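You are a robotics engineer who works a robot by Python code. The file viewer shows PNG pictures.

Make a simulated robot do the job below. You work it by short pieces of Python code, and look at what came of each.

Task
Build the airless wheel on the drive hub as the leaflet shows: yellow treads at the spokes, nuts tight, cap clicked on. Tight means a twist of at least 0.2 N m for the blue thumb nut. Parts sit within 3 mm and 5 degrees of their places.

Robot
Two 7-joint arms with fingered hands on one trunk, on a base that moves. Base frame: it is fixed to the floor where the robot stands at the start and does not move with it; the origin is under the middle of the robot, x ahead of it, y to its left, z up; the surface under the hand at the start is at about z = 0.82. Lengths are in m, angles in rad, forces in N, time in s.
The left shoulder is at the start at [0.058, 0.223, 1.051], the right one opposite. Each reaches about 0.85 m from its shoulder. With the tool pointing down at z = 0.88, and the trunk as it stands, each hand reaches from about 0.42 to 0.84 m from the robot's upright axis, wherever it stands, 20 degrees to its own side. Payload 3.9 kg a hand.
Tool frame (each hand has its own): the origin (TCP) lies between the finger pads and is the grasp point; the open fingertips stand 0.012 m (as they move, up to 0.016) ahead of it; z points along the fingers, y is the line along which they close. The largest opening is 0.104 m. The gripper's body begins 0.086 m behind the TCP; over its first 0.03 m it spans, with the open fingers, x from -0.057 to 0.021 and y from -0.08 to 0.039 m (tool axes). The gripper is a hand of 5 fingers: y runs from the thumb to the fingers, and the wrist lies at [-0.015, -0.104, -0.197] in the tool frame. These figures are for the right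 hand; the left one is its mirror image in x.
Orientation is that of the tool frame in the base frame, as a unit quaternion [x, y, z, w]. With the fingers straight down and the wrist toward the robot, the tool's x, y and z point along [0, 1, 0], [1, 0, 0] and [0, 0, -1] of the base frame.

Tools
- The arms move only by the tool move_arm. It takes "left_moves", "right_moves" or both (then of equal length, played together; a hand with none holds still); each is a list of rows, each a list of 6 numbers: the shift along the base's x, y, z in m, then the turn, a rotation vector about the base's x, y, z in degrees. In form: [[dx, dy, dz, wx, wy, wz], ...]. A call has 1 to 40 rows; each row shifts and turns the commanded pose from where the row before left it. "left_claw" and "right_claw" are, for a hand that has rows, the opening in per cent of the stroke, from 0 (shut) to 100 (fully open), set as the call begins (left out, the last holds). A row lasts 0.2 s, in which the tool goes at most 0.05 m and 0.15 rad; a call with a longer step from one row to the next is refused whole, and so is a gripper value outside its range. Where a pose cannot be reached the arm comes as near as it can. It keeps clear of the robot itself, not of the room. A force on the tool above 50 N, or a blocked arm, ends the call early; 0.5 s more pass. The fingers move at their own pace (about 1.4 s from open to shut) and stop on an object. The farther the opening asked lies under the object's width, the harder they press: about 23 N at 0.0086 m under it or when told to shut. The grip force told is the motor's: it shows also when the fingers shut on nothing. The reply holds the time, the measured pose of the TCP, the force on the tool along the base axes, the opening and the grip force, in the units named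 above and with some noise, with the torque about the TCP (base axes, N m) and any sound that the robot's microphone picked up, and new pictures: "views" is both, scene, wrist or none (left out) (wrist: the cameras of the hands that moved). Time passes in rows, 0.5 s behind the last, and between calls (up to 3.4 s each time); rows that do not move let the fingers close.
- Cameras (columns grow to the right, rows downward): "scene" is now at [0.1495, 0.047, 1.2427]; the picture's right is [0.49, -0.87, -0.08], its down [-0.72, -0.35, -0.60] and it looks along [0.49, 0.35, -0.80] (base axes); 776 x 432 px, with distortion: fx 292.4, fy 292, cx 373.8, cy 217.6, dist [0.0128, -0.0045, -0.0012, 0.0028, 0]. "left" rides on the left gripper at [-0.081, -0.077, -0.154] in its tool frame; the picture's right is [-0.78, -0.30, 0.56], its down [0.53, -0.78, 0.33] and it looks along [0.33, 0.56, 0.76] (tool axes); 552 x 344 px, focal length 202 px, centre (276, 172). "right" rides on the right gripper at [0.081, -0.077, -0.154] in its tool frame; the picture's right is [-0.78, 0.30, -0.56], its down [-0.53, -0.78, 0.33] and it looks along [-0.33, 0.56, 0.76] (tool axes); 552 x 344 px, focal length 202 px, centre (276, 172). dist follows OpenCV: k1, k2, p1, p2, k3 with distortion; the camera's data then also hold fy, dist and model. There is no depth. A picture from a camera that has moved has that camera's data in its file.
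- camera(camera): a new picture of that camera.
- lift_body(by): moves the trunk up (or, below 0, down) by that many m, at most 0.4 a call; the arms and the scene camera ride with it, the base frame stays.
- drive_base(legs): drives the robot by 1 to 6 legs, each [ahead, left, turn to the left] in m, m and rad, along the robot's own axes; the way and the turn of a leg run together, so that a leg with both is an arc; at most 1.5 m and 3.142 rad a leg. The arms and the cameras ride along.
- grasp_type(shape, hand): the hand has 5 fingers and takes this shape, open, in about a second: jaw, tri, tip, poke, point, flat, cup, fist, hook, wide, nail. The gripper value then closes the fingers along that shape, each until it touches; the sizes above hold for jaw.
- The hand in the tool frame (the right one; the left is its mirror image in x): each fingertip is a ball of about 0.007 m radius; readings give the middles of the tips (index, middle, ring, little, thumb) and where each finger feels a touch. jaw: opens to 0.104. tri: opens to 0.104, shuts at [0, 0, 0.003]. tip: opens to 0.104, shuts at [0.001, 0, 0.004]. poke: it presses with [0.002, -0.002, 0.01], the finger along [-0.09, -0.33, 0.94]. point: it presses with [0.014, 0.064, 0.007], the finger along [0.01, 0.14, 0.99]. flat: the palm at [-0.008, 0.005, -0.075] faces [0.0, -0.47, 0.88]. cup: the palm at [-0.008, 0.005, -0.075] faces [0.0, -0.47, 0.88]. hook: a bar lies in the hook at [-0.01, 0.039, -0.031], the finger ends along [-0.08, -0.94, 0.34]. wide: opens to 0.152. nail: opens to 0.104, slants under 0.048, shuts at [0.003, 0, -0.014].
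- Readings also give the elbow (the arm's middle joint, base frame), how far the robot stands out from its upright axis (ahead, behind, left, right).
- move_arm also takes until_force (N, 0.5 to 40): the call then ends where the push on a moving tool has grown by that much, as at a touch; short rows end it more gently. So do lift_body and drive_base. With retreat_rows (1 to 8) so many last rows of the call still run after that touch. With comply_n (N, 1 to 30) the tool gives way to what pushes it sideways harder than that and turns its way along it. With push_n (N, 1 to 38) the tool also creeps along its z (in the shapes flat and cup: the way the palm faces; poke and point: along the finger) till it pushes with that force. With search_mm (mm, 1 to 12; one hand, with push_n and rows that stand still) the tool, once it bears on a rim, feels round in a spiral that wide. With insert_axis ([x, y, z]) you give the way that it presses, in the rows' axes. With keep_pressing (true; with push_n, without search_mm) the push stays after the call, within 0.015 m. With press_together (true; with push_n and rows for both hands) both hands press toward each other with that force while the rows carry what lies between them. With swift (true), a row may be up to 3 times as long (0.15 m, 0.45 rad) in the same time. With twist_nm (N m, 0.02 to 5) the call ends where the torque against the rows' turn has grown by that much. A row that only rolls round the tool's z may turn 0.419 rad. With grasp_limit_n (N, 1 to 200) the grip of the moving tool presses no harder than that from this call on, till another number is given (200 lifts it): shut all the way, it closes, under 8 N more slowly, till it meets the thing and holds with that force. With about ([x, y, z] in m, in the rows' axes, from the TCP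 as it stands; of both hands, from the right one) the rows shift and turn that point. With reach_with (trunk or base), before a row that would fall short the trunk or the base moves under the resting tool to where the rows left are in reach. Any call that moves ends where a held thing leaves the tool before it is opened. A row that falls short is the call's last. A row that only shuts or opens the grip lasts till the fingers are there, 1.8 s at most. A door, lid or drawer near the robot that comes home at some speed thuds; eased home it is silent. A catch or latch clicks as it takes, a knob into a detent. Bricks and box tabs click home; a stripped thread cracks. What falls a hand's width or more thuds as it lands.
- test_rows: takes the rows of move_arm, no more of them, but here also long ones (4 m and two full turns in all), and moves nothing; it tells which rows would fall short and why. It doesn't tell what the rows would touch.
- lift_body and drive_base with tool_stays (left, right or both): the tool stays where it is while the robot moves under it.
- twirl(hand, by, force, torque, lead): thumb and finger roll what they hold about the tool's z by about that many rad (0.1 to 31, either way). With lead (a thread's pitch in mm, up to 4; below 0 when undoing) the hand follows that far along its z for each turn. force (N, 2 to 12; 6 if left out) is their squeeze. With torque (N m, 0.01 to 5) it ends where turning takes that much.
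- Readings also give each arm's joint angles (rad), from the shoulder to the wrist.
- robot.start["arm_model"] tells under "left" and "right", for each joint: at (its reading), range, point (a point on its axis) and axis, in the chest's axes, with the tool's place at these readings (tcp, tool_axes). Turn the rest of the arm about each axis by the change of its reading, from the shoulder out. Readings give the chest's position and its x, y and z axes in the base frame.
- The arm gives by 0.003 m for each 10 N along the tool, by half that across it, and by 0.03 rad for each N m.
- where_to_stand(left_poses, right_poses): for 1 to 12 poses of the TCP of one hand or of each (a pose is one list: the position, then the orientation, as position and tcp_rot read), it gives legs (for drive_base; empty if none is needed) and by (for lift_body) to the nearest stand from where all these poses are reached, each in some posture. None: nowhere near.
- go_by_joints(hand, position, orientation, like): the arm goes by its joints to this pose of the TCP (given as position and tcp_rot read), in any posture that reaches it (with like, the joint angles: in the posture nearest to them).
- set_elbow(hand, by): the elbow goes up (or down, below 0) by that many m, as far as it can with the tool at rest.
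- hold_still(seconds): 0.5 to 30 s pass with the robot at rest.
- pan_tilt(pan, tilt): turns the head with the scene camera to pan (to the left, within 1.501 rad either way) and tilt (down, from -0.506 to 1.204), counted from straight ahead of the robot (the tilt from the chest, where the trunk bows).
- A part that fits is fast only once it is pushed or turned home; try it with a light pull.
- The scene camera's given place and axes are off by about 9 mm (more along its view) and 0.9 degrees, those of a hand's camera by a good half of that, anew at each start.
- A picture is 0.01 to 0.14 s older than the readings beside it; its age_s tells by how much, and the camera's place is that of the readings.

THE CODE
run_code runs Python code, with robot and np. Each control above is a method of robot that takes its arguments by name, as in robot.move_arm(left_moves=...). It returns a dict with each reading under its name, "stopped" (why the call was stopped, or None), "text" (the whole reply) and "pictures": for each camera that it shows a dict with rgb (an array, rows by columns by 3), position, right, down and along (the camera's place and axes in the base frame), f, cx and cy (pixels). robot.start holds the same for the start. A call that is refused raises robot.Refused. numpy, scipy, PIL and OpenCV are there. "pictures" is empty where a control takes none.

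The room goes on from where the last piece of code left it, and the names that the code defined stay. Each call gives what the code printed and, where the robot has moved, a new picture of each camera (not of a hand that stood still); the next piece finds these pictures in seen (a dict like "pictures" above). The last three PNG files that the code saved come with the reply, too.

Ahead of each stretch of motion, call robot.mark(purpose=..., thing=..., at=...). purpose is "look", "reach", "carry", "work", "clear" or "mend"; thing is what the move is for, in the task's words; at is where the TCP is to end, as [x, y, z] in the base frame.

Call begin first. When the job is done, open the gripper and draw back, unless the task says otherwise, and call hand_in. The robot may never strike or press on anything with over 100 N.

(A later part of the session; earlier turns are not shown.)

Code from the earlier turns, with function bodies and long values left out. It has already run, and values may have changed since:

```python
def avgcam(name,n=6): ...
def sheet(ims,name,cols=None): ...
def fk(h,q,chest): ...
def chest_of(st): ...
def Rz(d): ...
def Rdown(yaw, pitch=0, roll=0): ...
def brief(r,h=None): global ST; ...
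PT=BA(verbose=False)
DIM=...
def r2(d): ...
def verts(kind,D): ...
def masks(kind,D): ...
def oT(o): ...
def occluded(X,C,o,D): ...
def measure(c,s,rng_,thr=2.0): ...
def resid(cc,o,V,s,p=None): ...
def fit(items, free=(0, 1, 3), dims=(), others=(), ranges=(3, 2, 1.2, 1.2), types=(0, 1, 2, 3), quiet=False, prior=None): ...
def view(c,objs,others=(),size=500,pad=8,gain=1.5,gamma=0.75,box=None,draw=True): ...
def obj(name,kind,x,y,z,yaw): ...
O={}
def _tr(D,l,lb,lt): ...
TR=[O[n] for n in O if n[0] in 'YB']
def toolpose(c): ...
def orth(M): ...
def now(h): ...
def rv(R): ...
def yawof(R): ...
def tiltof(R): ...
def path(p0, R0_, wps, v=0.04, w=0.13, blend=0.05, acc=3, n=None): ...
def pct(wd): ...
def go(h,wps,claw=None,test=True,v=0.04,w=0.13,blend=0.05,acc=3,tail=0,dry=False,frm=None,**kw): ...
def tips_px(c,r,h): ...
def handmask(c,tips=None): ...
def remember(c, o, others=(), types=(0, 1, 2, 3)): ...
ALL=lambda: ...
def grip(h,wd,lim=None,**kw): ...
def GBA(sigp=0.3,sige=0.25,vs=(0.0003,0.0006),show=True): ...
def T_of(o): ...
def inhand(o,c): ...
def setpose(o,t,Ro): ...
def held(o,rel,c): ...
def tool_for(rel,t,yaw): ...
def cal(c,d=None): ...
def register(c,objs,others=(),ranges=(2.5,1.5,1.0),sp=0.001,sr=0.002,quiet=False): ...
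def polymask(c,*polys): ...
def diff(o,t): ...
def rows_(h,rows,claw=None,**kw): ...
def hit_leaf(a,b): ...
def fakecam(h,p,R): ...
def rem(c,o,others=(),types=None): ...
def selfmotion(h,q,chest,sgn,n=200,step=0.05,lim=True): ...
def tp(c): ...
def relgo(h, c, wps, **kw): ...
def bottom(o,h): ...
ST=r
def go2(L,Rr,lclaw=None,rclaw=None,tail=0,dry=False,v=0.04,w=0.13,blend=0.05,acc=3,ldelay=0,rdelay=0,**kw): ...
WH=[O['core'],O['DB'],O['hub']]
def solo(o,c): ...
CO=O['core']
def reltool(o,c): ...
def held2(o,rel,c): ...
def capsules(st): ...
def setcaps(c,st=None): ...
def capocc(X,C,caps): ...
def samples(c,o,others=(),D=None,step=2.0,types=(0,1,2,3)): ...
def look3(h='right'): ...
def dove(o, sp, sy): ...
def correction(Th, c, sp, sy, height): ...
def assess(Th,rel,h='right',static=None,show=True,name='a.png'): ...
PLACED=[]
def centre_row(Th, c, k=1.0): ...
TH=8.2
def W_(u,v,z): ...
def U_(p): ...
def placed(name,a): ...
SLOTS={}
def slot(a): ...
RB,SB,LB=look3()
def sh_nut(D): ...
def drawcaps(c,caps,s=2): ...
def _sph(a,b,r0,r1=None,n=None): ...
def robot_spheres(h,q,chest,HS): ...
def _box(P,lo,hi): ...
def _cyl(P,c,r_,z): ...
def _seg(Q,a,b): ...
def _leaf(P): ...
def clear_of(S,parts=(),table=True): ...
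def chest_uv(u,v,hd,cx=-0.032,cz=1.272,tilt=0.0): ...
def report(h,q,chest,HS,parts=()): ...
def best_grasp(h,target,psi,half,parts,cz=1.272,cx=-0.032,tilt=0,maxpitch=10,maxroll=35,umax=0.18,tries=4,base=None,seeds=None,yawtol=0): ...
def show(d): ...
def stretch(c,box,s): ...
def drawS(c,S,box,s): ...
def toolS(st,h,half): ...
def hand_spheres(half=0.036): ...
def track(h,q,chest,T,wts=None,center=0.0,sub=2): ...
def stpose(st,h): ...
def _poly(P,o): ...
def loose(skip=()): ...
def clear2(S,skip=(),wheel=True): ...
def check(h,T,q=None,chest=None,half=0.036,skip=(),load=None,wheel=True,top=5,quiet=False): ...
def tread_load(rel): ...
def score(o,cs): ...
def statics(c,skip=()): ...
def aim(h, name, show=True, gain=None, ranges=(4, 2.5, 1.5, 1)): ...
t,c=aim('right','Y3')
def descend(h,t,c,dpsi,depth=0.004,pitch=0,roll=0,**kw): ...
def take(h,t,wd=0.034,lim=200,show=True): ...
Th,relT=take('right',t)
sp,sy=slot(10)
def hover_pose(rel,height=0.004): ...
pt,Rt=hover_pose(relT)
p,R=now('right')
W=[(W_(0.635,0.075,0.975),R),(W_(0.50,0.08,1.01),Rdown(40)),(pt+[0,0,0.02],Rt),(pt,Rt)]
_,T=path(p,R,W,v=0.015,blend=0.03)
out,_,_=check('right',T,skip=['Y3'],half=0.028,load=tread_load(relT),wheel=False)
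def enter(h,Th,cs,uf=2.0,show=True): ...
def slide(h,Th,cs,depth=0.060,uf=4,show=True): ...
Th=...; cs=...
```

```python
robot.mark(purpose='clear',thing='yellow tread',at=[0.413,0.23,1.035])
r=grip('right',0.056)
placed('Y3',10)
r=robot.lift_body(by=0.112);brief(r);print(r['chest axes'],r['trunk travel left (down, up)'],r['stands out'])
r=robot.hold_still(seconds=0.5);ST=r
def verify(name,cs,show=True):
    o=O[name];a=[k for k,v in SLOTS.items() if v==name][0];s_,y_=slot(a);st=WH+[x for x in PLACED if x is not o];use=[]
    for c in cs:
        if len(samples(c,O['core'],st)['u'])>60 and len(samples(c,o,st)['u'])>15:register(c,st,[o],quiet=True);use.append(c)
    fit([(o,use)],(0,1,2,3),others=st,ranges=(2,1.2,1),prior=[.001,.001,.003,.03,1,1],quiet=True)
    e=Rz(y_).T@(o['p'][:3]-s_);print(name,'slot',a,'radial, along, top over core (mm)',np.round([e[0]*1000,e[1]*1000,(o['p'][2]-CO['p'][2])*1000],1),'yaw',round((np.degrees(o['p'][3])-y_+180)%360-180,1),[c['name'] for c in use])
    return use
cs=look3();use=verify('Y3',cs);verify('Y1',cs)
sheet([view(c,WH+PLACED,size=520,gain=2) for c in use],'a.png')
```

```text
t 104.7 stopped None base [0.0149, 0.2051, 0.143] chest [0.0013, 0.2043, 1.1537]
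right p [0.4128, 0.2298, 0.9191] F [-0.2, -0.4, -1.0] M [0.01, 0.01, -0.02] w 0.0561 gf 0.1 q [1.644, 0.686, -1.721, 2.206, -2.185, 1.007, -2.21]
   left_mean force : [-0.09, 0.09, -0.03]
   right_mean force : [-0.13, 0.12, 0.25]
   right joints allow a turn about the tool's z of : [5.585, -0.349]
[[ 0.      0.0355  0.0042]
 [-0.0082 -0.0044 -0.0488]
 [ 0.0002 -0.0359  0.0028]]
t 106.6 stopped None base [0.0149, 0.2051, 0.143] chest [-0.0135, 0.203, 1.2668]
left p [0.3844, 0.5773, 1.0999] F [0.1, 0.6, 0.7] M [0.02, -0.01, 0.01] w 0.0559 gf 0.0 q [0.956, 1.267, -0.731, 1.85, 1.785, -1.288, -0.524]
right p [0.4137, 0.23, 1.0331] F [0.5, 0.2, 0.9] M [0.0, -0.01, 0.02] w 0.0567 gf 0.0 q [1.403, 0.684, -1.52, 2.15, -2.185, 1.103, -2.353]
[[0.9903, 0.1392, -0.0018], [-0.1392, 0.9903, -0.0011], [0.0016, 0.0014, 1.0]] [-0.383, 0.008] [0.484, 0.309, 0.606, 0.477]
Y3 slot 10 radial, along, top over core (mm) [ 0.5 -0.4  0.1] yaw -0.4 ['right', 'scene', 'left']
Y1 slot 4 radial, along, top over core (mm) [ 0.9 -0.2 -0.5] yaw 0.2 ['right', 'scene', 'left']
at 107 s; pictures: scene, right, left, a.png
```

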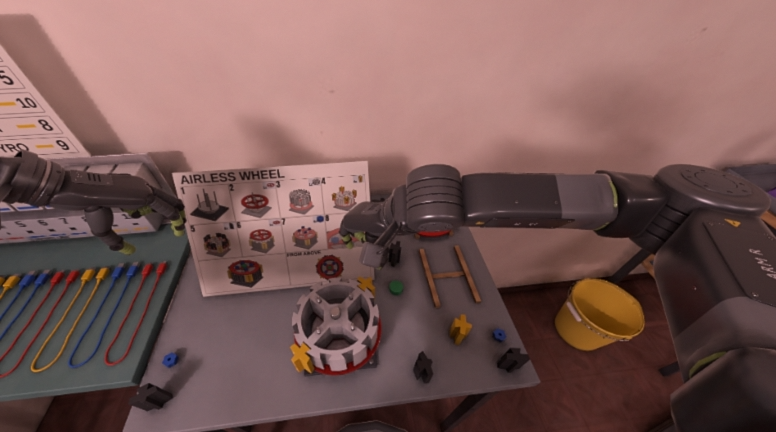

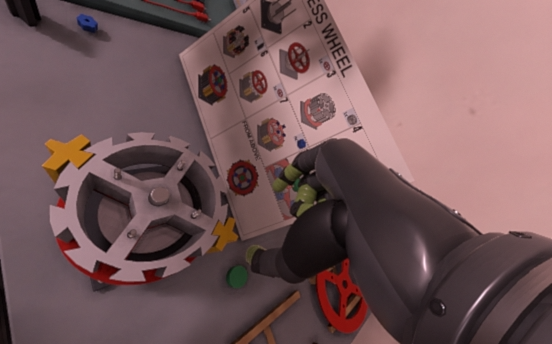

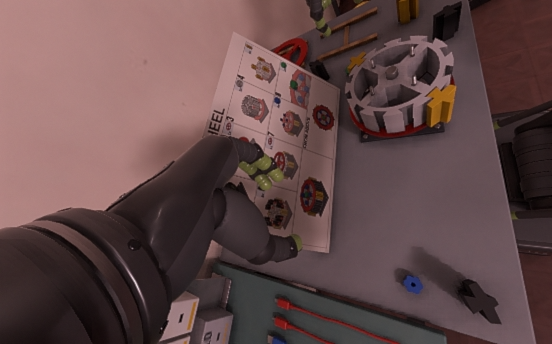

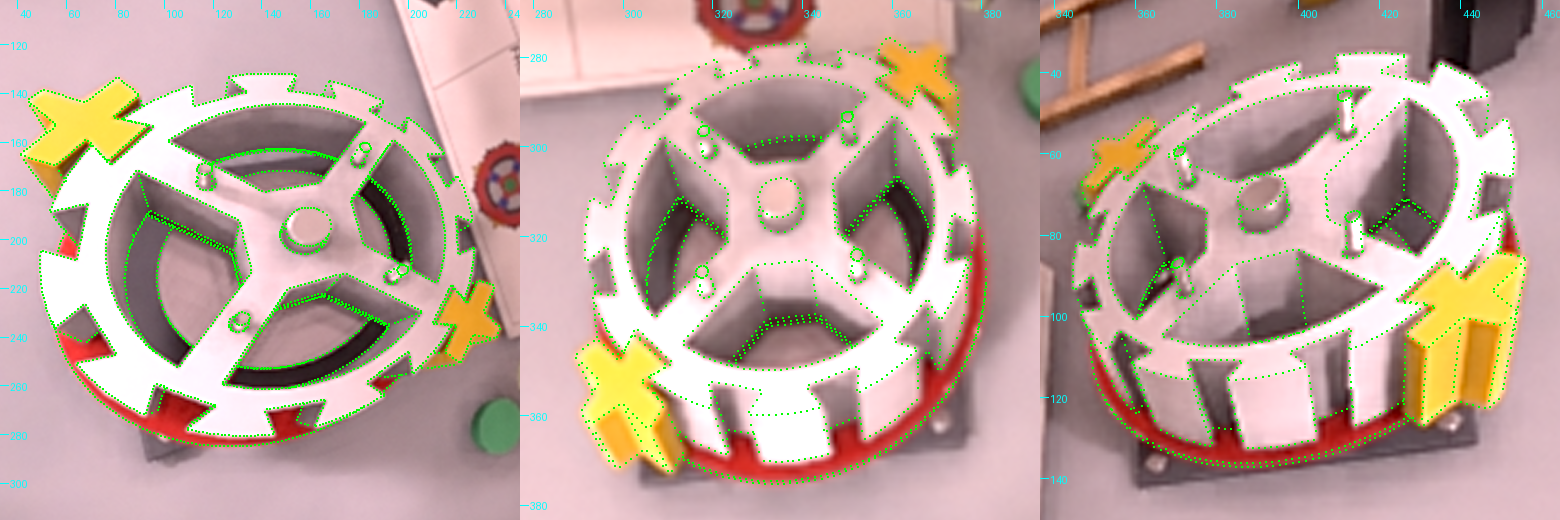

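```python
def tpose(name,dpsi,z=None,**k):
    o=O[name];return (np.array([o['p'][0],o['p'][1],z or o['p'][2]-0.004]),Rdown(np.degrees(o['p'][3])+dpsi,**k))
def spose(a,dpsi,z=0.92,**k):
    s,y_=slot(a);return (np.array([s[0],s[1],z]),Rdown(y_+dpsi,**k))
def dry(h,wps,frm=None):
    p0,R0_=frm or now(h);rows=[]
    for p_,R_ in wps:rows.append([float(x) for x in np.r_[p_-p0,np.degrees(rv(R_@R0_.T))]]);p0,R0_=p_,R_
    print(robot.test_rows(**{h+'_moves':rows})['text'].split('\n')[0])
dry('right',[tpose('Y2',90,0.92),tpose('Y2',90),tpose('Y2',90,1.01),spose(7,90,1.0),spose(7,90)])
for du in(0,-0.05,-0.1):
  for dv,hd in((0,0),(0,10)):
    ch=chest_uv(0.044+du,0.2+dv,hd,-0.0287,1.267);_,T=path(*now('right'),[tpose('Y2',90,0.92),tpose('Y2',90),tpose('Y2',90,1.01),spose(7,90,1.0),spose(7,90)],v=0.03,blend=0.001)
    T=[(T[0][0]+W_(du,dv,0),T[0][1])]+T;Q,E=track('right',ST['right_joint angles'],ch,T,center=0.02);print(du,dv,hd,round(E[2:].max()*1000,1),np.round(Q.min(0),2),np.round(Q.max(0),2))
```

```text
right hand would fall short: row 3, 4 (row 3: joint 4 at its end (1 is at the shoulder); short by 0.068 m and 0.0 rad; another posture of the arm reaches the last pose; with reach_with the robot looks for a place from which the rows are in reach)
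0 0 0 36.8 [ 1.02 -0.28 -2.54  2.11 -2.83  1.1  -2.35] [ 2.2   1.03 -1.52  2.48 -1.6   1.6   0.01]
0 0 10 67.9 [ 1.19 -0.29 -2.55  2.15 -2.77  1.1  -2.35] [ 2.26  1.11 -1.51  2.48 -1.51  1.52  0.17]
-0.05 0 0 0.0 [ 1.03  0.09 -1.99  1.96 -2.81  1.04 -2.48] [ 1.56  1.04 -1.52  2.46 -1.96  1.98 -0.35]
-0.05 0 10 28.5 [ 0.96  0.   -2.53  2.11 -2.84  1.08 -2.37] [ 2.16  1.2  -1.51  2.48 -1.68  1.55 -0.05]
-0.1 0 0 0.0 [ 1.05  0.14 -1.91  1.76 -2.75  0.98 -2.63] [ 1.51  0.99 -1.48  2.29 -2.01  1.97 -0.54]
-0.1 0 10 0.0 [ 0.98  0.3  -1.94  1.93 -2.8   1.01 -2.52] [ 1.54  1.22 -1.45  2.42 -1.99  1.98 -0.4 ]
at 107 s; pictures: scene
```

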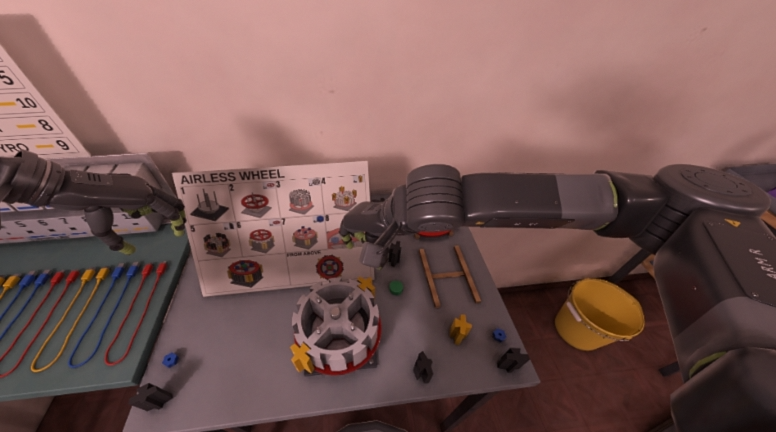

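```python
y=O['Y2']['p'];robot.mark(purpose='reach',thing='yellow tread',at=[y[0],y[1],0.875])
r=robot.drive_base(legs=[[-0.11,0,0]]);brief(r,'right')
dry('right',[tpose('Y2',90,0.92),tpose('Y2',90),tpose('Y2',90,1.01),spose(7,90,1.0),spose(7,90)])
a=tpose('Y2',90,0.915)
r=go('right',[(a[0]+[0,0.03,0.075],Rdown(0)),a],tail=2)
t,c=aim('right','Y2')
r=descend('right',t,c,90)
Th,relT=take('right',t)
sp,sy=slot(7);pt,Rt=hover_pose(relT);p,R=now('right')
W=[(p+[0,0.01,0.12],R),(pt+[0,0,0.025],Rt),(pt,Rt)]
_,T=path(p,R,W,v=0.02,blend=0.04);check('right',T,skip=['Y2'],half=0.028,load=tread_load(relT),wheel=False)
go('right',W+[(pt-[0,0,0.062],Rt)],dry=True);
```

```text
t 109.0 stopped None base [-0.0948, 0.1941, 0.142] chest [-0.1213, 0.1871, 1.2669]
right p [0.3052, 0.2146, 1.0326] F [-0.5, -0.8, -0.9] M [0.02, -0.02, -0.01] w 0.0567 gf 0.0 q [1.403, 0.682, -1.52, 2.15, -2.185, 1.105, -2.351]
every row is in reach
t 111.9 stopped None base [-0.0946, 0.1941, 0.142] chest [-0.1208, 0.1875, 1.2675]
right p [0.3499, 0.0229, 0.9165] F [-0.2, 0.0, -0.4] M [0.0, -0.01, 0.01] w 0.0567 gf 0.1 q [1.089, 0.948, -1.555, 2.135, -2.665, 1.436, -1.473]
   left_mean force : [0.03, 0.13, -0.15]
   right_mean force : [0.06, -0.07, 0.0]
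   right joints allow a turn about the tool's z of : [5.061, -1.047]
  at [0.3503 0.0248 0.9161] err mm [-0.   2.3  1.1] rot err [0.17 0.09 0.31] rows 14
Y2 [0.3507 0.0233 0.878 ] [-102.34    0.      0.  ] res [(152, 0.17)]
  seen minus map (array([ 0.3,  0.8, -1.5]), np.float64(0.09)) in tool [-1.5  0.7 38.1]
t 113.3 stopped None base [-0.0946, 0.1941, 0.142] chest [-0.1209, 0.1876, 1.2675]
right p [0.3506, 0.0209, 0.8739] F [0.0, -0.1, 0.0] M [-0.04, 0.04, 0.02] w 0.0567 gf 0.0 q [1.016, 0.918, -1.595, 2.056, -2.759, 1.377, -1.433]
   right joints allow a turn about the tool's z of : [5.061, -1.222]
  at [0.35   0.0209 0.8742] err mm [-0.6 -2.4  0.2] rot err [-0.34  0.12 -0.16] rows 5
  before closing, part in tool [ 0.6  0.5 -3.8]
t 115.5 stopped None base [-0.0946, 0.1941, 0.142] chest [-0.121, 0.1875, 1.2675]
right p [0.3497, 0.0215, 0.8751] F [0.5, 0.2, 0.7] M [-0.02, -0.04, 0.0] w 0.0372 gf 8.0 q [1.016, 0.916, -1.593, 2.054, -2.759, 1.377, -1.433]
   left_mean force : [0.1, -0.11, 0.02]
   right_mean force : [-0.14, -0.08, 0.22]
   right_touch : [[-0.0013, 0.0212, 0.0038], None, None, None, [-0.001, -0.0211, 0.0035]]
   right joints allow a turn about the tool's z of : [5.061, -1.222]
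[[ 0.0004  0.0263  0.0039]
 [-0.0095 -0.0035 -0.0583]
 [ 0.0001 -0.028   0.0029]]
Th [0.3492 0.0227 0.8777] [-102.36    0.08   -0.01] res [(149, 0.13)]
  moved by (array([-1.4,  1.4, -0.4]), np.float64(-0.14), array([ 0.08, -0.01]))
 check right [(43, 'tip-table', 0), (56, 'load-N1', 0), (63, 'hand-table', 0), (64, 'hand-B1', 1), (64, 'tip-B1', 1)] ikerr 0.0 q_end [ 1.49  0.17 -1.77  1.93 -2.08  1.94 -0.62] margin 0.02 j 6
12 every row is in reach
right fingertips at the last pose, as now bent (base frame): [[0.309, 0.195, 0.916], [0.28, 0.206, 0.978], [0.269, 0.195, 0.985], [0.261, 0.186, 0.991], [0.266, 0.228, 0.917]]
at 115 s; pictures: scene, right, left, a.png
```

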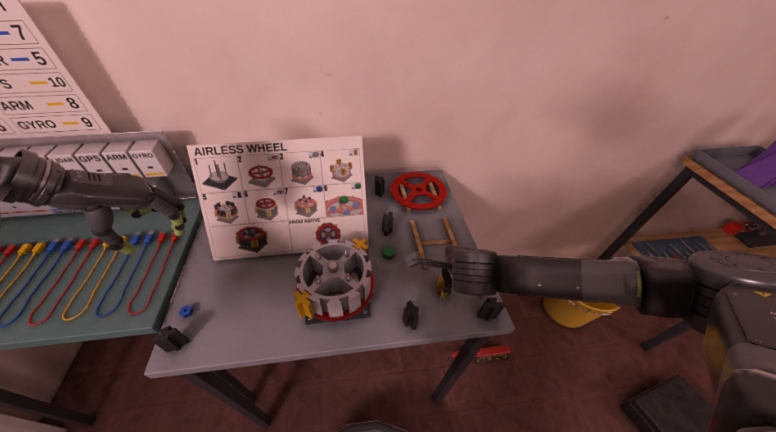

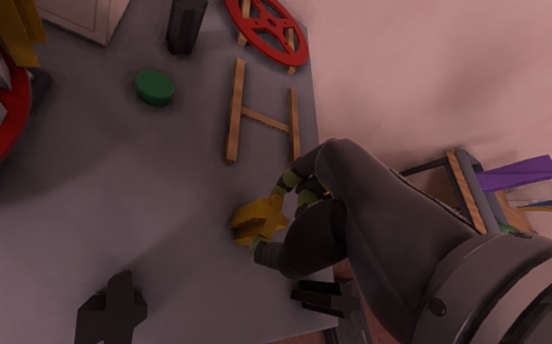

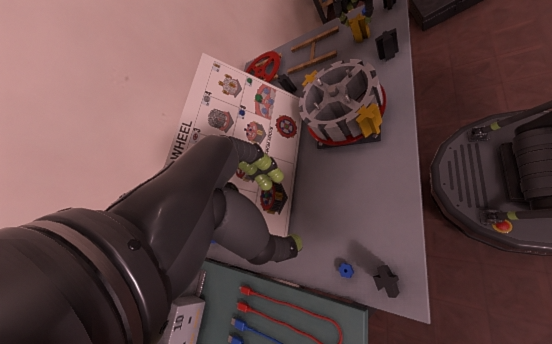

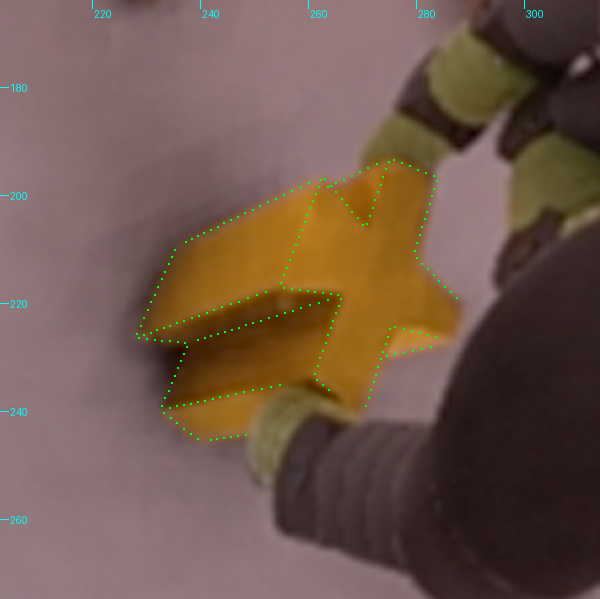

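```python
robot.mark(purpose='carry',thing='yellow tread',at=[sp[0],sp[1],0.92])
r=go('right',W,v=0.035,blend=0.04,tail=2)
Th,cs=assess(Th,relT)
def sane(Th): e,a=dove(Th,sp,sy);return abs(e[0])<5 and abs(e[1])<5 and 0.8<e[2]<8 and np.abs(a).max()<6
if sane(Th):
    Th,cs=enter('right',Th,cs)
```

```text
t 118.7 stopped None base [-0.0946, 0.1941, 0.142] chest [-0.1212, 0.1904, 1.2685]
right p [0.2876, 0.2105, 0.9814] F [0.2, -0.3, 0.2] M [0.03, 0.01, 0.03] w 0.0376 gf 9.5 q [1.555, 0.164, -1.848, 1.934, -2.033, 1.876, -0.576]
   left_mean force : [0.05, 0.03, 0.44]
   right_mean force : [0.58, -0.09, -0.66]
   right_touch : [[-0.0017, 0.0216, 0.004], None, None, None, [0.0, -0.0233, 0.003]]
   right joints allow a turn about the tool's z of : [4.014, -1.92]
  at [0.2877 0.2108 0.9817] err mm [ 1.  -0.9 -1.6] rot err [-0.36 -0.45 -0.02] rows 14
own (array([1.12, 2.16, 3.58]), array([ 0.28, -1.12, -0.81]))
Th [0.2881 0.211  0.9878] [-128.15   -1.19    0.5 ] res [(157, 0.16), (60, 0.34), (105, 0.2)]
all ['right', 'scene', 'left'] (array([1.03, 2.02, 3.95]), array([ 0.34, -1.25, -0.95]))
 row [-0.0013  0.0008 -0.002   1.1989 -0.4858  0.9471]
t 120.9 stopped None base [-0.0946, 0.1941, 0.142] chest [-0.1215, 0.1896, 1.2661]
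right p [0.2875, 0.2136, 0.9687] F [-0.1, -1.4, -1.2] M [-0.02, 0.0, 0.0] w 0.0368 gf 7.7 q [1.59, 0.152, -1.916, 1.939, -2.032, 1.787, -0.541]
   right_touch : [[-0.0012, 0.0214, 0.004], None, None, None, [-0.0009, -0.0234, 0.0033]]
   right joints allow a turn about the tool's z of : [4.189, -1.92]
  at [0.2871 0.2131 0.9687] yaw -36.66 tilt [ 0.93 -0.5 ]
own (array([ 0.23, -0.2 , -9.57]), array([-0.11, -2.91,  1.64]))
Th [0.2886 0.2135 0.974 ] [-125.7    -2.29    1.96] res [(131, 0.19), (90, 0.21)]
all ['right', 'left'] (array([  0.55,  -0.03, -10.07]), array([-0.21, -3.01,  1.5 ]))
at 121 s; pictures: scene, right, a.png
```

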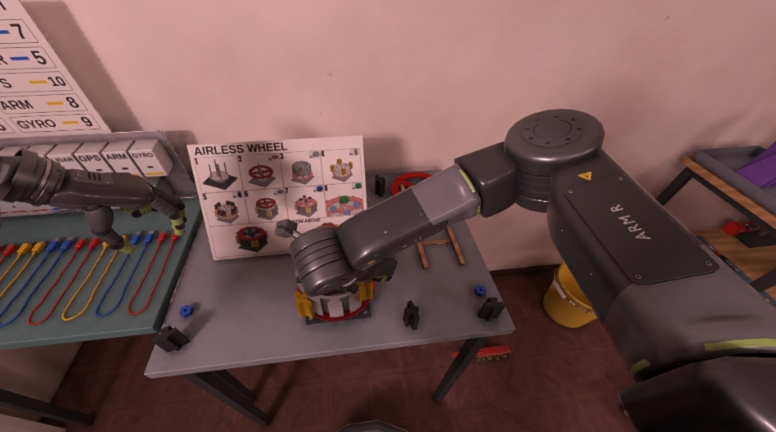

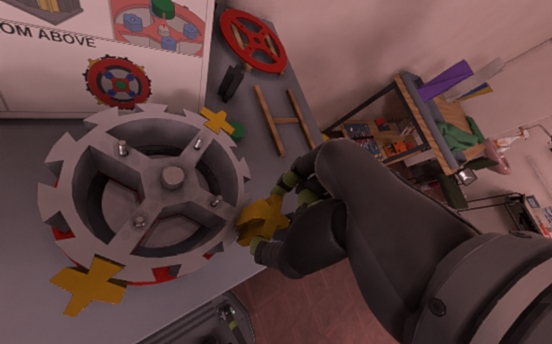

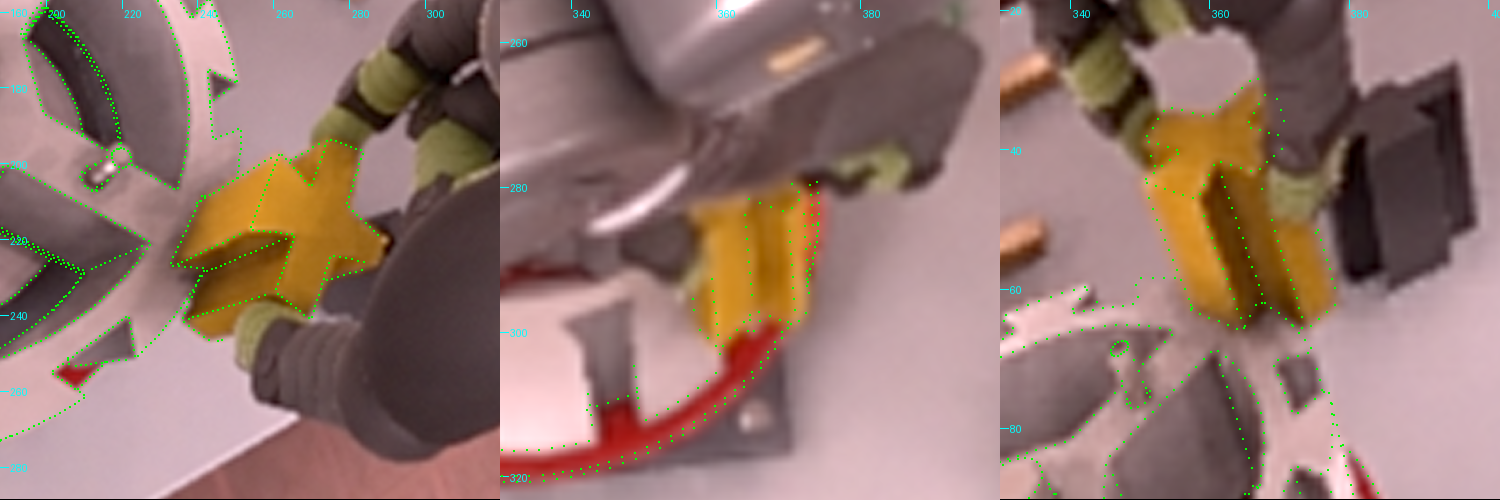

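```python
def slide(h,Th,cs,depth=0.059,uf=4,k=0.8):
    d=depth+dove(Th,sp,sy)[0][2]/1000;row=centre_row(Th,cs[0],k);row[3:5]*=0.4;rel=reltool(Th,cs[0])
    n=int(np.ceil((d-0.006)/0.0047));R_=[np.array([0,0,-(d-0.006)/n,0,0,0]) for i in range(n)]+[[0,0,-0.003,0,0,0]]*2
    R_[0]=R_[0]+row/2;R_[1]=R_[1]+row/2
    z0=now(h)[0][2];r=rows_(h,R_,until_force=uf);print(' sank',round((z0-now(h)[0][2])*1000,1),'of',round(d*1000,1))
    return r,d-(z0-now(h)[0][2])
r,left_=slide('right',Th,cs)
```

```text
t 123.6 stopped None base [-0.0946, 0.1941, 0.142] chest [-0.1215, 0.1897, 1.2661]
right p [0.2871, 0.2106, 0.9214] F [0.5, 0.0, -0.9] M [0.04, 0.0, -0.02] w 0.037 gf 8.2 q [1.504, 0.133, -1.997, 1.888, -2.124, 1.735, -0.489]
   right_touch : [[-0.0012, 0.0206, 0.0037], None, None, None, [-0.0009, -0.023, 0.0031]]
   right joints allow a turn about the tool's z of : [4.189, -2.269]
  at [0.2853 0.2108 0.9206] yaw -37.65 tilt [ 1.39 -0.93]
 sank 48.2 of 48.9
at 124 s; pictures: scene, right
```

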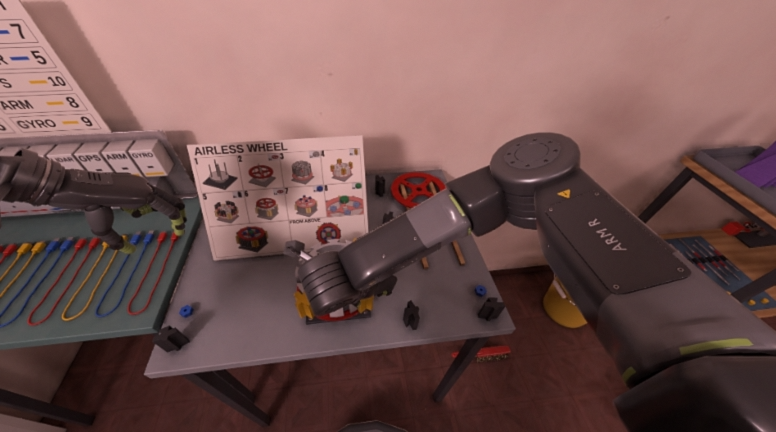

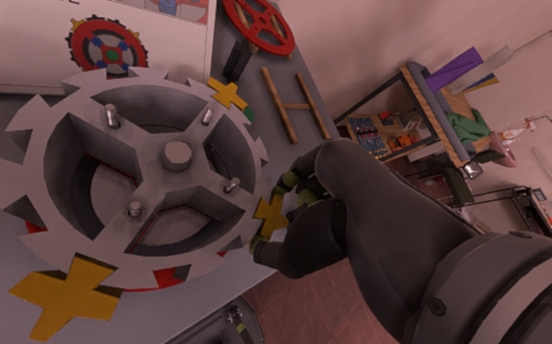

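```python
robot.mark(purpose='clear',thing='yellow tread',at=[0.287,0.21,1.03])
r=grip('right',0.056)
placed('Y2',7)
CZ=dict(cz=1.267,cx=-0.0287)
sd=[[1.45,0.43,-2.11,0.79,2.42,-0.85,-1.77]]
for base in((0.14,0.285,-22),(0.16,0.29,-15),(0.17,0.28,-8),(0.15,0.29,-30),(0.18,0.29,-22)):
    for n,dpsi,half in(('Y4',-180,0.032),('B8',90,0.035),('B7',90,0.035)):
        o=O[n];psi=(np.degrees(o['p'][3])+dpsi+180)%360-180
        d_=best_grasp('left',o['p'][:3]-[0,0,0.006],psi,half,[],tries=1,maxpitch=10,maxroll=25,base=base,seeds=sd,**CZ);print(n,end=' ');show(d_)
```

```text
t 125.2 stopped None base [-0.0946, 0.1941, 0.142] chest [-0.1216, 0.1897, 1.2661]
right p [0.2868, 0.2104, 0.9194] F [0.1, -0.2, 0.2] M [0.02, 0.0, -0.01] w 0.0567 gf 0.1 q [1.503, 0.133, -1.998, 1.885, -2.126, 1.733, -0.49]
   left_mean force : [-0.32, -0.06, 0.07]
   right_mean force : [0.05, 0.24, -0.01]
   right joints allow a turn about the tool's z of : [4.189, -2.269]
[[ 0.0003  0.0352  0.0043]
 [-0.0092 -0.0038 -0.0469]
 [ 0.0007 -0.0359  0.0029]]
Y4 h=left psi=-105 clear=23 base=(0.14, 0.285, -22.0) pitch=-10 roll=13 q=[ 1.45  0.47 -2.11  0.83  2.48 -0.82 -1.73] near=[(23, 'hand-leaflet'), (27, 'arm-wall'), (28, 'arm-leaflet'), (36, 'hand-wall')]
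B8 h=left psi=-83 clear=15 base=(0.14, 0.285, -22.0) pitch=-4 roll=-7 q=[ 1.4   0.88 -2.1   0.8   2.64 -1.12 -1.66] near=[(15, 'hand-leaflet'), (19, 'arm-panel'), (19, 'arm-wall'), (29, 'hand-wall')]
B7 h=left psi=-97 clear=18 base=(0.14, 0.285, -22.0) pitch=-3 roll=1 q=[ 1.44  0.8  -2.11  0.91  2.61 -1.03 -1.79] near=[(18, 'hand-leaflet'), (22, 'arm-leaflet'), (22, 'arm-wall'), (33, 'hand-wall')]
Y4 h=left psi=-105 clear=23 base=(0.16, 0.29, -15.0) pitch=-10 roll=13 q=[ 1.46  0.28 -2.18  0.75  2.57 -0.84 -1.76] near=[(23, 'hand-leaflet'), (27, 'arm-leaflet'), (27, 'arm-wall'), (36, 'hand-wall')]
B8 h=left psi=-83 clear=15 base=(0.16, 0.29, -15.0) pitch=-4 roll=-7 q=[ 1.41  0.73 -2.09  0.78  2.62 -1.12 -1.63] near=[(15, 'hand-leaflet'), (19, 'arm-panel'), (19, 'arm-wall'), (29, 'hand-wall')]
B7 h=left psi=-97 clear=18 base=(0.16, 0.29, -15.0) pitch=-3 roll=1 q=[ 1.46  0.63 -2.15  0.87  2.64 -1.03 -1.78] near=[(18, 'hand-leaflet'), (22, 'arm-leaflet'), (22, 'arm-wall'), (33, 'hand-wall')]
Y4 h=left psi=-105 clear=17 base=(0.17, 0.28, -8.0) pitch=-10 roll=14 q=[ 1.45  0.1  -2.3   0.6   2.74 -0.89 -1.87] near=[(21, 'arm-leaflet'), (22, 'hand-leaflet'), (28, 'arm-wall'), (37, 'hand-wall')]
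B8 h=left psi=-83 clear=15 base=(0.17, 0.28, -8.0) pitch=-4 roll=-7 q=[ 1.38  0.54 -2.06  0.6   2.62 -1.21 -1.67] near=[(15, 'hand-leaflet'), (19, 'arm-panel'), (19, 'arm-wall'), (26, 'arm-leaflet')]
B7 h=left psi=-97 clear=17 base=(0.17, 0.28, -8.0) pitch=-5 roll=0 q=[ 1.47  0.43 -2.25  0.72  2.74 -1.09 -1.83] near=[(17, 'hand-leaflet'), (21, 'arm-leaflet'), (21, 'arm-wall'), (32, 'hand-wall')]
Y4 h=left psi=-105 clear=23 base=(0.15, 0.29, -30.0) pitch=-10 roll=13 q=[ 1.52  0.72 -2.17  1.11  2.41 -0.68 -1.61] near=[(23, 'hand-leaflet'), (27, 'arm-wall'), (36, 'hand-wall'), (43, 'arm-leaflet')]
B8 h=left psi=-83 clear=15 base=(0.15, 0.29, -30.0) pitch=-4 roll=-7 q=[ 1.47  1.15 -2.16  1.07  2.62 -1.   -1.62] near=[(15, 'hand-leaflet'), (19, 'arm-panel'), (19, 'arm-wall'), (29, 'hand-wall')]
B7 h=left psi=-97 clear=18 base=(0.15, 0.29, -30.0) pitch=-3 roll=1 q=[ 1.48  1.06 -2.12  1.15  2.55 -0.92 -1.72] near=[(18, 'hand-leaflet'), (22, 'arm-wall'), (31, 'arm-leaflet'), (33, 'hand-wall')]
Y4 h=left psi=-105 clear=23 base=(0.18, 0.29, -22.0) pitch=-10 roll=13 q=[ 1.52  0.55 -2.17  1.1   2.4  -0.67 -1.58] near=[(23, 'hand-leaflet'), (27, 'arm-wall'), (36, 'hand-wall'), (44, 'arm-leaflet')]
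B8 h=left psi=-83 clear=15 base=(0.18, 0.29, -22.0) pitch=-4 roll=-7 q=[ 1.49  1.01 -2.16  1.1   2.58 -0.97 -1.57] near=[(15, 'hand-leaflet'), (19, 'arm-panel'), (19, 'arm-wall'), (29, 'hand-wall')]
B7 h=left psi=-97 clear=18 base=(0.18, 0.29, -22.0) pitch=-3 roll=1 q=[ 1.49  0.91 -2.13  1.18  2.52 -0.9  -1.68] near=[(18, 'hand-leaflet'), (22, 'arm-wall'), (32, 'arm-leaflet'), (33, 'hand-wall')]
at 125 s; pictures: scene, right
```

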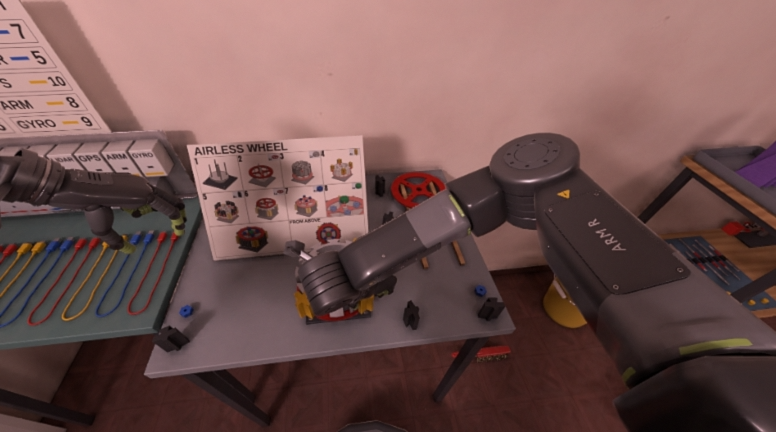

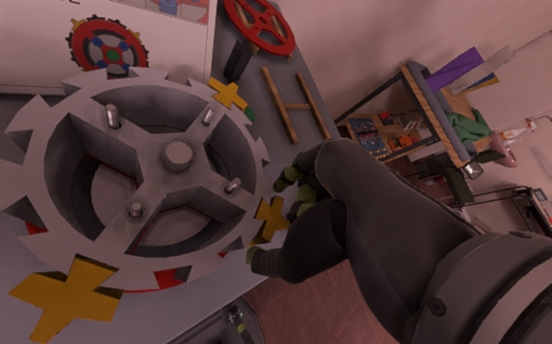

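```python
def base_of(st):
    p,R=chest_of(st);hd=np.degrees(np.arctan2(R[1,0],R[0,0]));b=p-Rz(hd)@[-0.0287,0,0];u=U_(b);return np.array([u[0],u[1],hd-TH])
def leg_to(F,B=None):
    B=base_of(ST) if B is None else B;th=np.radians(F[2]-B[2]);d=r2(-B[2]-np.degrees(th)/2)@(np.array(F[:2])-B[:2])/np.sinc(th/2/np.pi);return [float(d[0]),float(d[1]),float(th)]
def along(B,leg,t):
    th=leg[2]*t;d=r2(B[2]+np.degrees(th)/2)@np.array(leg[:2])*t*np.sinc(th/2/np.pi);return np.array([B[0]+d[0],B[1]+d[1],B[2]+np.degrees(th)])
CH=lambda B:chest_uv(B[0],B[1],B[2],-0.0287,1.267)
def ride(pose_,A,B):
    # where a pose at stand A lies when the robot is at stand B
    a,b=CH(A),CH(B);M=b[1]@a[1].T;return b[0]+M@(pose_[0]-a[0]),M@pose_[1]
def check_drive(qs,B,F,loads={},half=0.036,top=4):
    leg=leg_to(F,B);best={};HS=hand_spheres(half)
    for t in np.linspace(0,1,15):
        ch=CH(along(B,leg,t))
        for h,q in qs.items():
            p,R,f,b,a=robot_spheres(h,q,ch,HS);S=np.vstack([f,b,a]+([np.c_[loads[h][:,:3]@R.T+p,loads[h][:,3]]] if h in loads else []))
            for k,v in clear2(S).items():best[h+'-'+k]=min(best.get(h+'-'+k,9),v.min())
    out=sorted((round(v*1000),k) for k,v in best.items());print(' drive',np.round(leg,3),out[:top]);return out
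F=np.array([0.14,0.285,-25.]);B=base_of(ST);print(B)
y=O['Y4']['p'];psiY=np.degrees(y[3])-180;RG=Rdown(psiY,-8,12)
preL=ride((W_(0.72,0.29,1.175),Rdown(psiY+10,0,5)),F,B);print(U_(preL[0]),yawof(preL[1]))
preR=ride((W_(0.43,-0.03,1.05),Rdown(15)),F,B);print(U_(preR[0]),yawof(preR[1]))
p,R=now('right');WR=[(p+[0,0,0.09],R),preR];WL=[preL]
_,T=path(*now('left'),WL);_,QL,_=check('left',T);_,T=path(p,R,WR);_,QR,_=check('right',T,wheel=False)
check_drive({'left':QL[-1],'right':QR[-1]},B,F)
WD=[(W_(0.778,0.272,1.12),RG),(np.array([y[0],y[1],0.92]),RG),(y[:3]-[0,0,0.006],RG)]
for k in(0,10,20,30):
    Q=selfmotion('left',QL[-1],CH(B),1,60);q=Q[min(k,len(Q)-1)];print(k,np.round(q,2),'elbow z',round(fk('left',q,CH(B))[2][3][2],3))
    _,T=path(*ride(preL,B,F),WD,v=0.02);check('left',T,q,CH(F),half=0.032,skip=['Y4'])
```

```text
[-0.0646  0.2049 -0.4297]
[0.4608 0.4506 1.175 ] -70.27956017635705
[0.3301 0.039  1.05  ] 39.57032705641608
 check left [(199, 'tip-leaflet', 6), (200, 'hand-leaflet', 6), (200, 'tip-wheel', 0), (211, 'hand-wheel', 0), (250, 'tip-bench', 0)] ikerr 0.0 q_end [ 1.34  0.78 -0.8   1.35  1.7  -1.63 -0.83] margin 0.38 j 6
 check right [(75, 'tip-B1', 0), (77, 'hand-B1', 0), (88, 'tip-table', 0), (108, 'hand-table', 0), (150, 'tip-K', 0)] ikerr 0.0 q_end [ 1.98  1.01 -2.12  2.27 -2.05  0.81 -2.23] margin 0.19 j 4
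 drive [ 0.183  0.124 -0.429] [(65, 'left-wall'), (80, 'left-leaflet'), (91, 'right-B1'), (115, 'right-wheel')]
0 [ 1.34  0.78 -0.8   1.35  1.7  -1.63 -0.83] elbow z 1.226
 check left [(-30, 'arm-leaflet', 19), (15, 'hand-leaflet', 15), (20, 'arm-wall', 19), (29, 'hand-wall', 19), (37, 'tip-table', 19)] ikerr 0.0 q_end [ 1.    0.54 -0.96  0.87  1.51 -1.2  -1.53] margin 0.38 j 6
10 [ 1.54  0.87 -1.16  1.35  1.91 -1.46 -0.87] elbow z 1.269
 check left [(-16, 'arm-leaflet', 19), (15, 'hand-leaflet', 15), (20, 'arm-wall', 19), (29, 'hand-wall', 19), (37, 'tip-table', 19)] ikerr 0.0 q_end [ 1.1   0.59 -1.21  0.87  1.71 -1.1  -1.53] margin 0.55 j 6
20 [ 1.76  0.9  -1.53  1.35  2.1  -1.31 -0.94] elbow z 1.311
 check left [(-2, 'arm-leaflet', 19), (15, 'hand-leaflet', 15), (20, 'arm-wall', 19), (29, 'hand-wall', 19), (37, 'tip-table', 19)] ikerr 0.0 q_end [ 1.19  0.61 -1.45  0.87  1.9  -1.02 -1.56] margin 0.68 j 6
30 [ 1.98  0.88 -1.89  1.35  2.31 -1.19 -1.03] elbow z 1.352
 check left [(10, 'arm-leaflet', 19), (15, 'hand-leaflet', 15), (20, 'arm-wall', 19), (29, 'hand-wall', 19), (37, 'tip-table', 19)] ikerr 0.0 q_end [ 1.28  0.61 -1.65  0.87  2.07 -0.95 -1.59] margin 0.55 j 5
at 125 s; pictures: none, as the robot has not moved
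```

```python
robot.mark(purpose='reach',thing='yellow tread behind the leaflet',at=[y[0],y[1],0.873])
r=robot.grasp_type(shape='tip',hand='left');ST=r
r=go2(WL,WR,lclaw=0.050,tail=0)
r=robot.set_elbow(hand='left',by=0.15);brief(r,'left');print(r['left_elbow'],r['stands out'])
B=base_of(ST);out=check_drive({'left':ST['left_joint angles'],'right':ST['right_joint angles']},B,F)
assert out[0][0]>35
r=robot.drive_base(legs=[leg_to(F)]);brief(r);print(base_of(r),r['stands out'])
r=robot.pan_tilt(pan=0.30,tilt=0.95);ST=r
cs=look3('left');verify('Y2',cs,False)
sheet([view(cs[0],[O[n] for n in('Y4','B5','N3')],size=700,gain=2.2)],'a.png')
```

```text
t 130.1 stopped None base [-0.0946, 0.1941, 0.142] chest [-0.1203, 0.1862, 1.2668]
left p [0.3921, 0.5124, 1.1732] F [0.8, -0.3, -0.9] M [0.05, -0.02, 0.02] w 0.0487 gf 0.1 q [1.337, 0.787, -0.803, 1.356, 1.705, -1.623, -0.838]
right p [0.3202, 0.0827, 1.0508] F [-0.7, -0.3, 0.1] M [0.01, -0.02, 0.01] w 0.0568 gf 0.1 q [2.018, 1.004, -2.155, 2.274, -2.044, 0.798, -2.211]
   left joints allow a turn about the tool's z of : [1.745, -4.014]
   right joints allow a turn about the tool's z of : [5.76, -0.349]
   left err mm [-1.3  0.3 -2. ] rot [ 0.08  0.07 -0.07]
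   right err mm [-1.8 -2.6  0.9] rot [ 0.12  0.32 -0.51]
t 132.3 stopped None base [-0.0946, 0.1941, 0.142] chest [-0.1198, 0.1865, 1.2687]
left p [0.3916, 0.5123, 1.1732] F [-0.7, -0.2, -0.6] M [0.01, 0.01, 0.0] w 0.0487 gf 0.0 q [2.096, 0.857, -2.089, 1.36, 2.44, -1.127, -1.11]
[0.0546, 0.675, 1.3748] [0.581, 0.308, 0.534, 0.562]
 drive [ 0.181  0.127 -0.429] [(65, 'left-wall'), (76, 'left-leaflet'), (91, 'right-B1'), (116, 'right-wheel')]
t 134.7 stopped None base [0.0981, 0.3045, -0.288] chest [0.0721, 0.3121, 1.2682]
left p [0.6718, 0.4016, 1.1732] F [-0.4, 0.6, -0.5] M [0.01, 0.01, 0.02] w 0.0487 gf 0.0 q [2.096, 0.859, -2.087, 1.363, 2.438, -1.129, -1.108]
right p [0.4328, 0.04, 1.0526] F [-0.1, 0.6, -0.7] M [0.0, 0.0, -0.01] w 0.0568 gf 0.1 q [2.009, 1.002, -2.152, 2.274, -2.046, 0.794, -2.22]
[  0.142    0.2867 -24.5074] [0.58, 0.308, 0.535, 0.562]
Y2 slot 7 radial, along, top over core (mm) [ 1.1 -0.1 -0.2] yaw 0.2 ['left', 'scene', 'right']
at 136 s; pictures: scene, right, left, a.png
```

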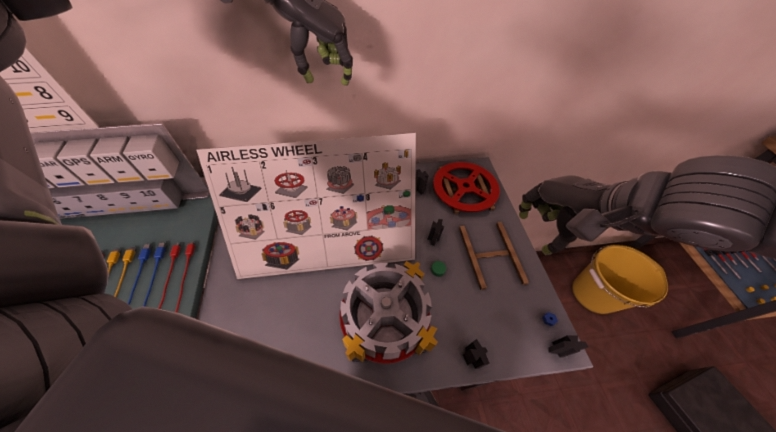

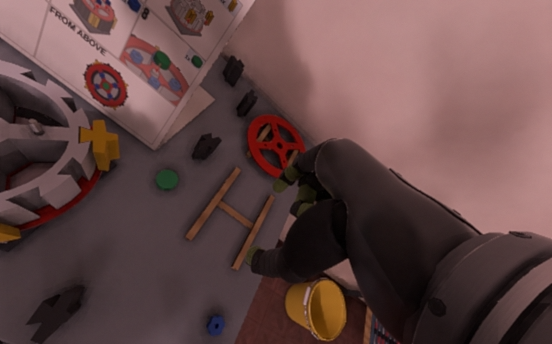

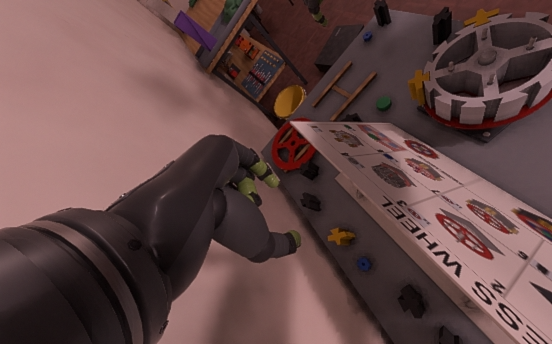

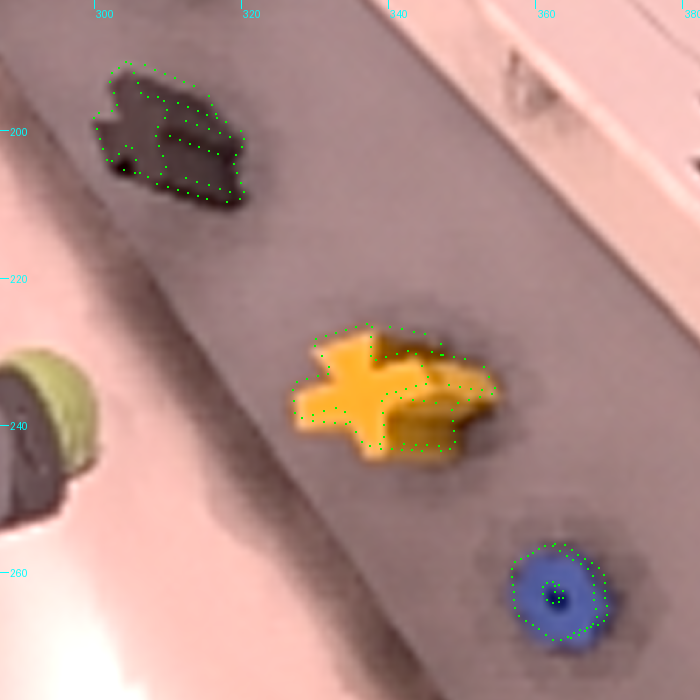

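```python
LF_,SF_,RF_=cs
stat=WH+PLACED
rem(LF_,O['core'],stat);rem(SF_,O['core'],stat);rem(RF_,O['core'],stat);rem(SB,O['core'],stat);rem(LB,O['core'],stat)
for n in('Y4','B5','B7'):rem(LF_,O[n],TR);rem(RB,O[n],TR)
rem(RB,O['B8'],TR);rem(LF_,O['B8'],TR);rem(RB,O['D2']);rem(SF_,O['D2']);rem(RF_,O['D2']);rem(SB,O['D2'])
for n in('B3','B4','B5'):rem(RF_,O[n],TR)
for n in('B1','B3','B2'):rem(SF_,O[n],TR)
rem(LF_,O['B1']);rem(LB,O['B6']);rem(SB,O['B6']);rem(SB,O['B1'])
GBA(vs=(0.0008,0.0012),show=['hub','core','Y4','B5','B7','B8','B6','B3','B4','D2','B1','B2'])
H=O['hub']['p']
for o in PLACED:
    a=[k for k,v in SLOTS.items() if v==o['name']][0];s_,y_=slot(a);o['p'][:4]=np.r_[s_+Rz(y_)@[0.0008,0,0.0007],np.radians(y_)]
print(np.array([U_(PT[n]) for n in('lBR','lTR','lTL','lBL')]))
y=O['Y4']['p'];psiY=np.degrees(y[3])-180;RG=Rdown(psiY,-8,13);uy=U_(y[:3]);print(uy,psiY)
WD=[(W_(uy[0]+0.002,uy[1],1.11),RG),(np.array([y[0],y[1],0.92]),RG)]
_,T=path(*now('left'),WD+[(y[:3]-[0,0,0.006],RG)],v=0.015);check('left',T,half=0.031,skip=['Y4']);dry('left',WD+[(y[:3]-[0,0,0.006],RG)])
```

```text
scene [ -0.32   3.28 -10.3 ] [-0.79  0.36 -0.48] sd [0.6 0.7 0.6]
left [-2.47  1.39 -9.92] [0.04 0.28 0.01] sd [0.6 0.5 0.7]
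right [ 4.97 -3.62  2.53] [0.49 0.21 0.22] sd [0.6 0.6 0.6]
hub [0.3421 0.2839 0.8584] 8.46 sd [0.5 0.4 0.7]
D2 [0.7196 0.0512 0.836 ] 8.43 sd [0.6 0.6 0.7]
B3 [0.5497 0.1551 0.8785] -108.2 sd [0.5 0.5 0.7]
B4 [0.7161 0.1837 0.8781] 114.65 sd [0.6 0.6 0.7]
B1 [0.2721 0.1071 0.8791] -69.79 sd [0.5 0.5 0.7]
B2 [ 0.2897 -0.0722  0.8792] 179.87 sd [0.6 0.5 0.7]
B6 [0.2061 0.6149 0.8784] -149.2 sd [0.6 0.5 0.7]
core [0.3423 0.2841 0.9247] 7.71 sd [0.4 0.4 0.7]
Y4 [0.7349 0.3799 0.879 ] 74.93 sd [0.5 0.7 1. ]
B5 [0.7582 0.2652 0.8779] 169.81 sd [0.5 0.6 0.8]
B7 [0.6815 0.5332 0.8775] 173.29 sd [0.6 0.6 1.1]
B8 [0.669  0.6053 0.8768] -172.89 sd [0.7 0.7 1.3]
view offsets mm {54: [0.2, -0.1, 1.2], 55: [-0.1, -0.4, 0.3], 56: [-0.6, -1.6, 0.7], 81: [0.7, 0.1, -1.1], 82: [-0.3, -0.4, -0.1], 83: [0.4, -0.8, -1.5]}
[[0.5121 0.1378 0.823 ]
 [0.6611 0.1388 1.083 ]
 [0.66   0.5566 1.0824]
 [0.5126 0.559  0.82  ]]
[0.7816 0.2712 0.879 ] -105.0697848978287
 check left [(11, 'arm-leaflet', 25), (15, 'hand-leaflet', 20), (20, 'arm-wall', 11), (29, 'hand-wall', 11), (37, 'tip-table', 25)] ikerr 0.0 q_end [ 1.29  0.6  -1.68  0.88  2.1  -0.92 -1.61] margin 0.42 j 5
every row is in reach
at 136 s; pictures: scene
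```

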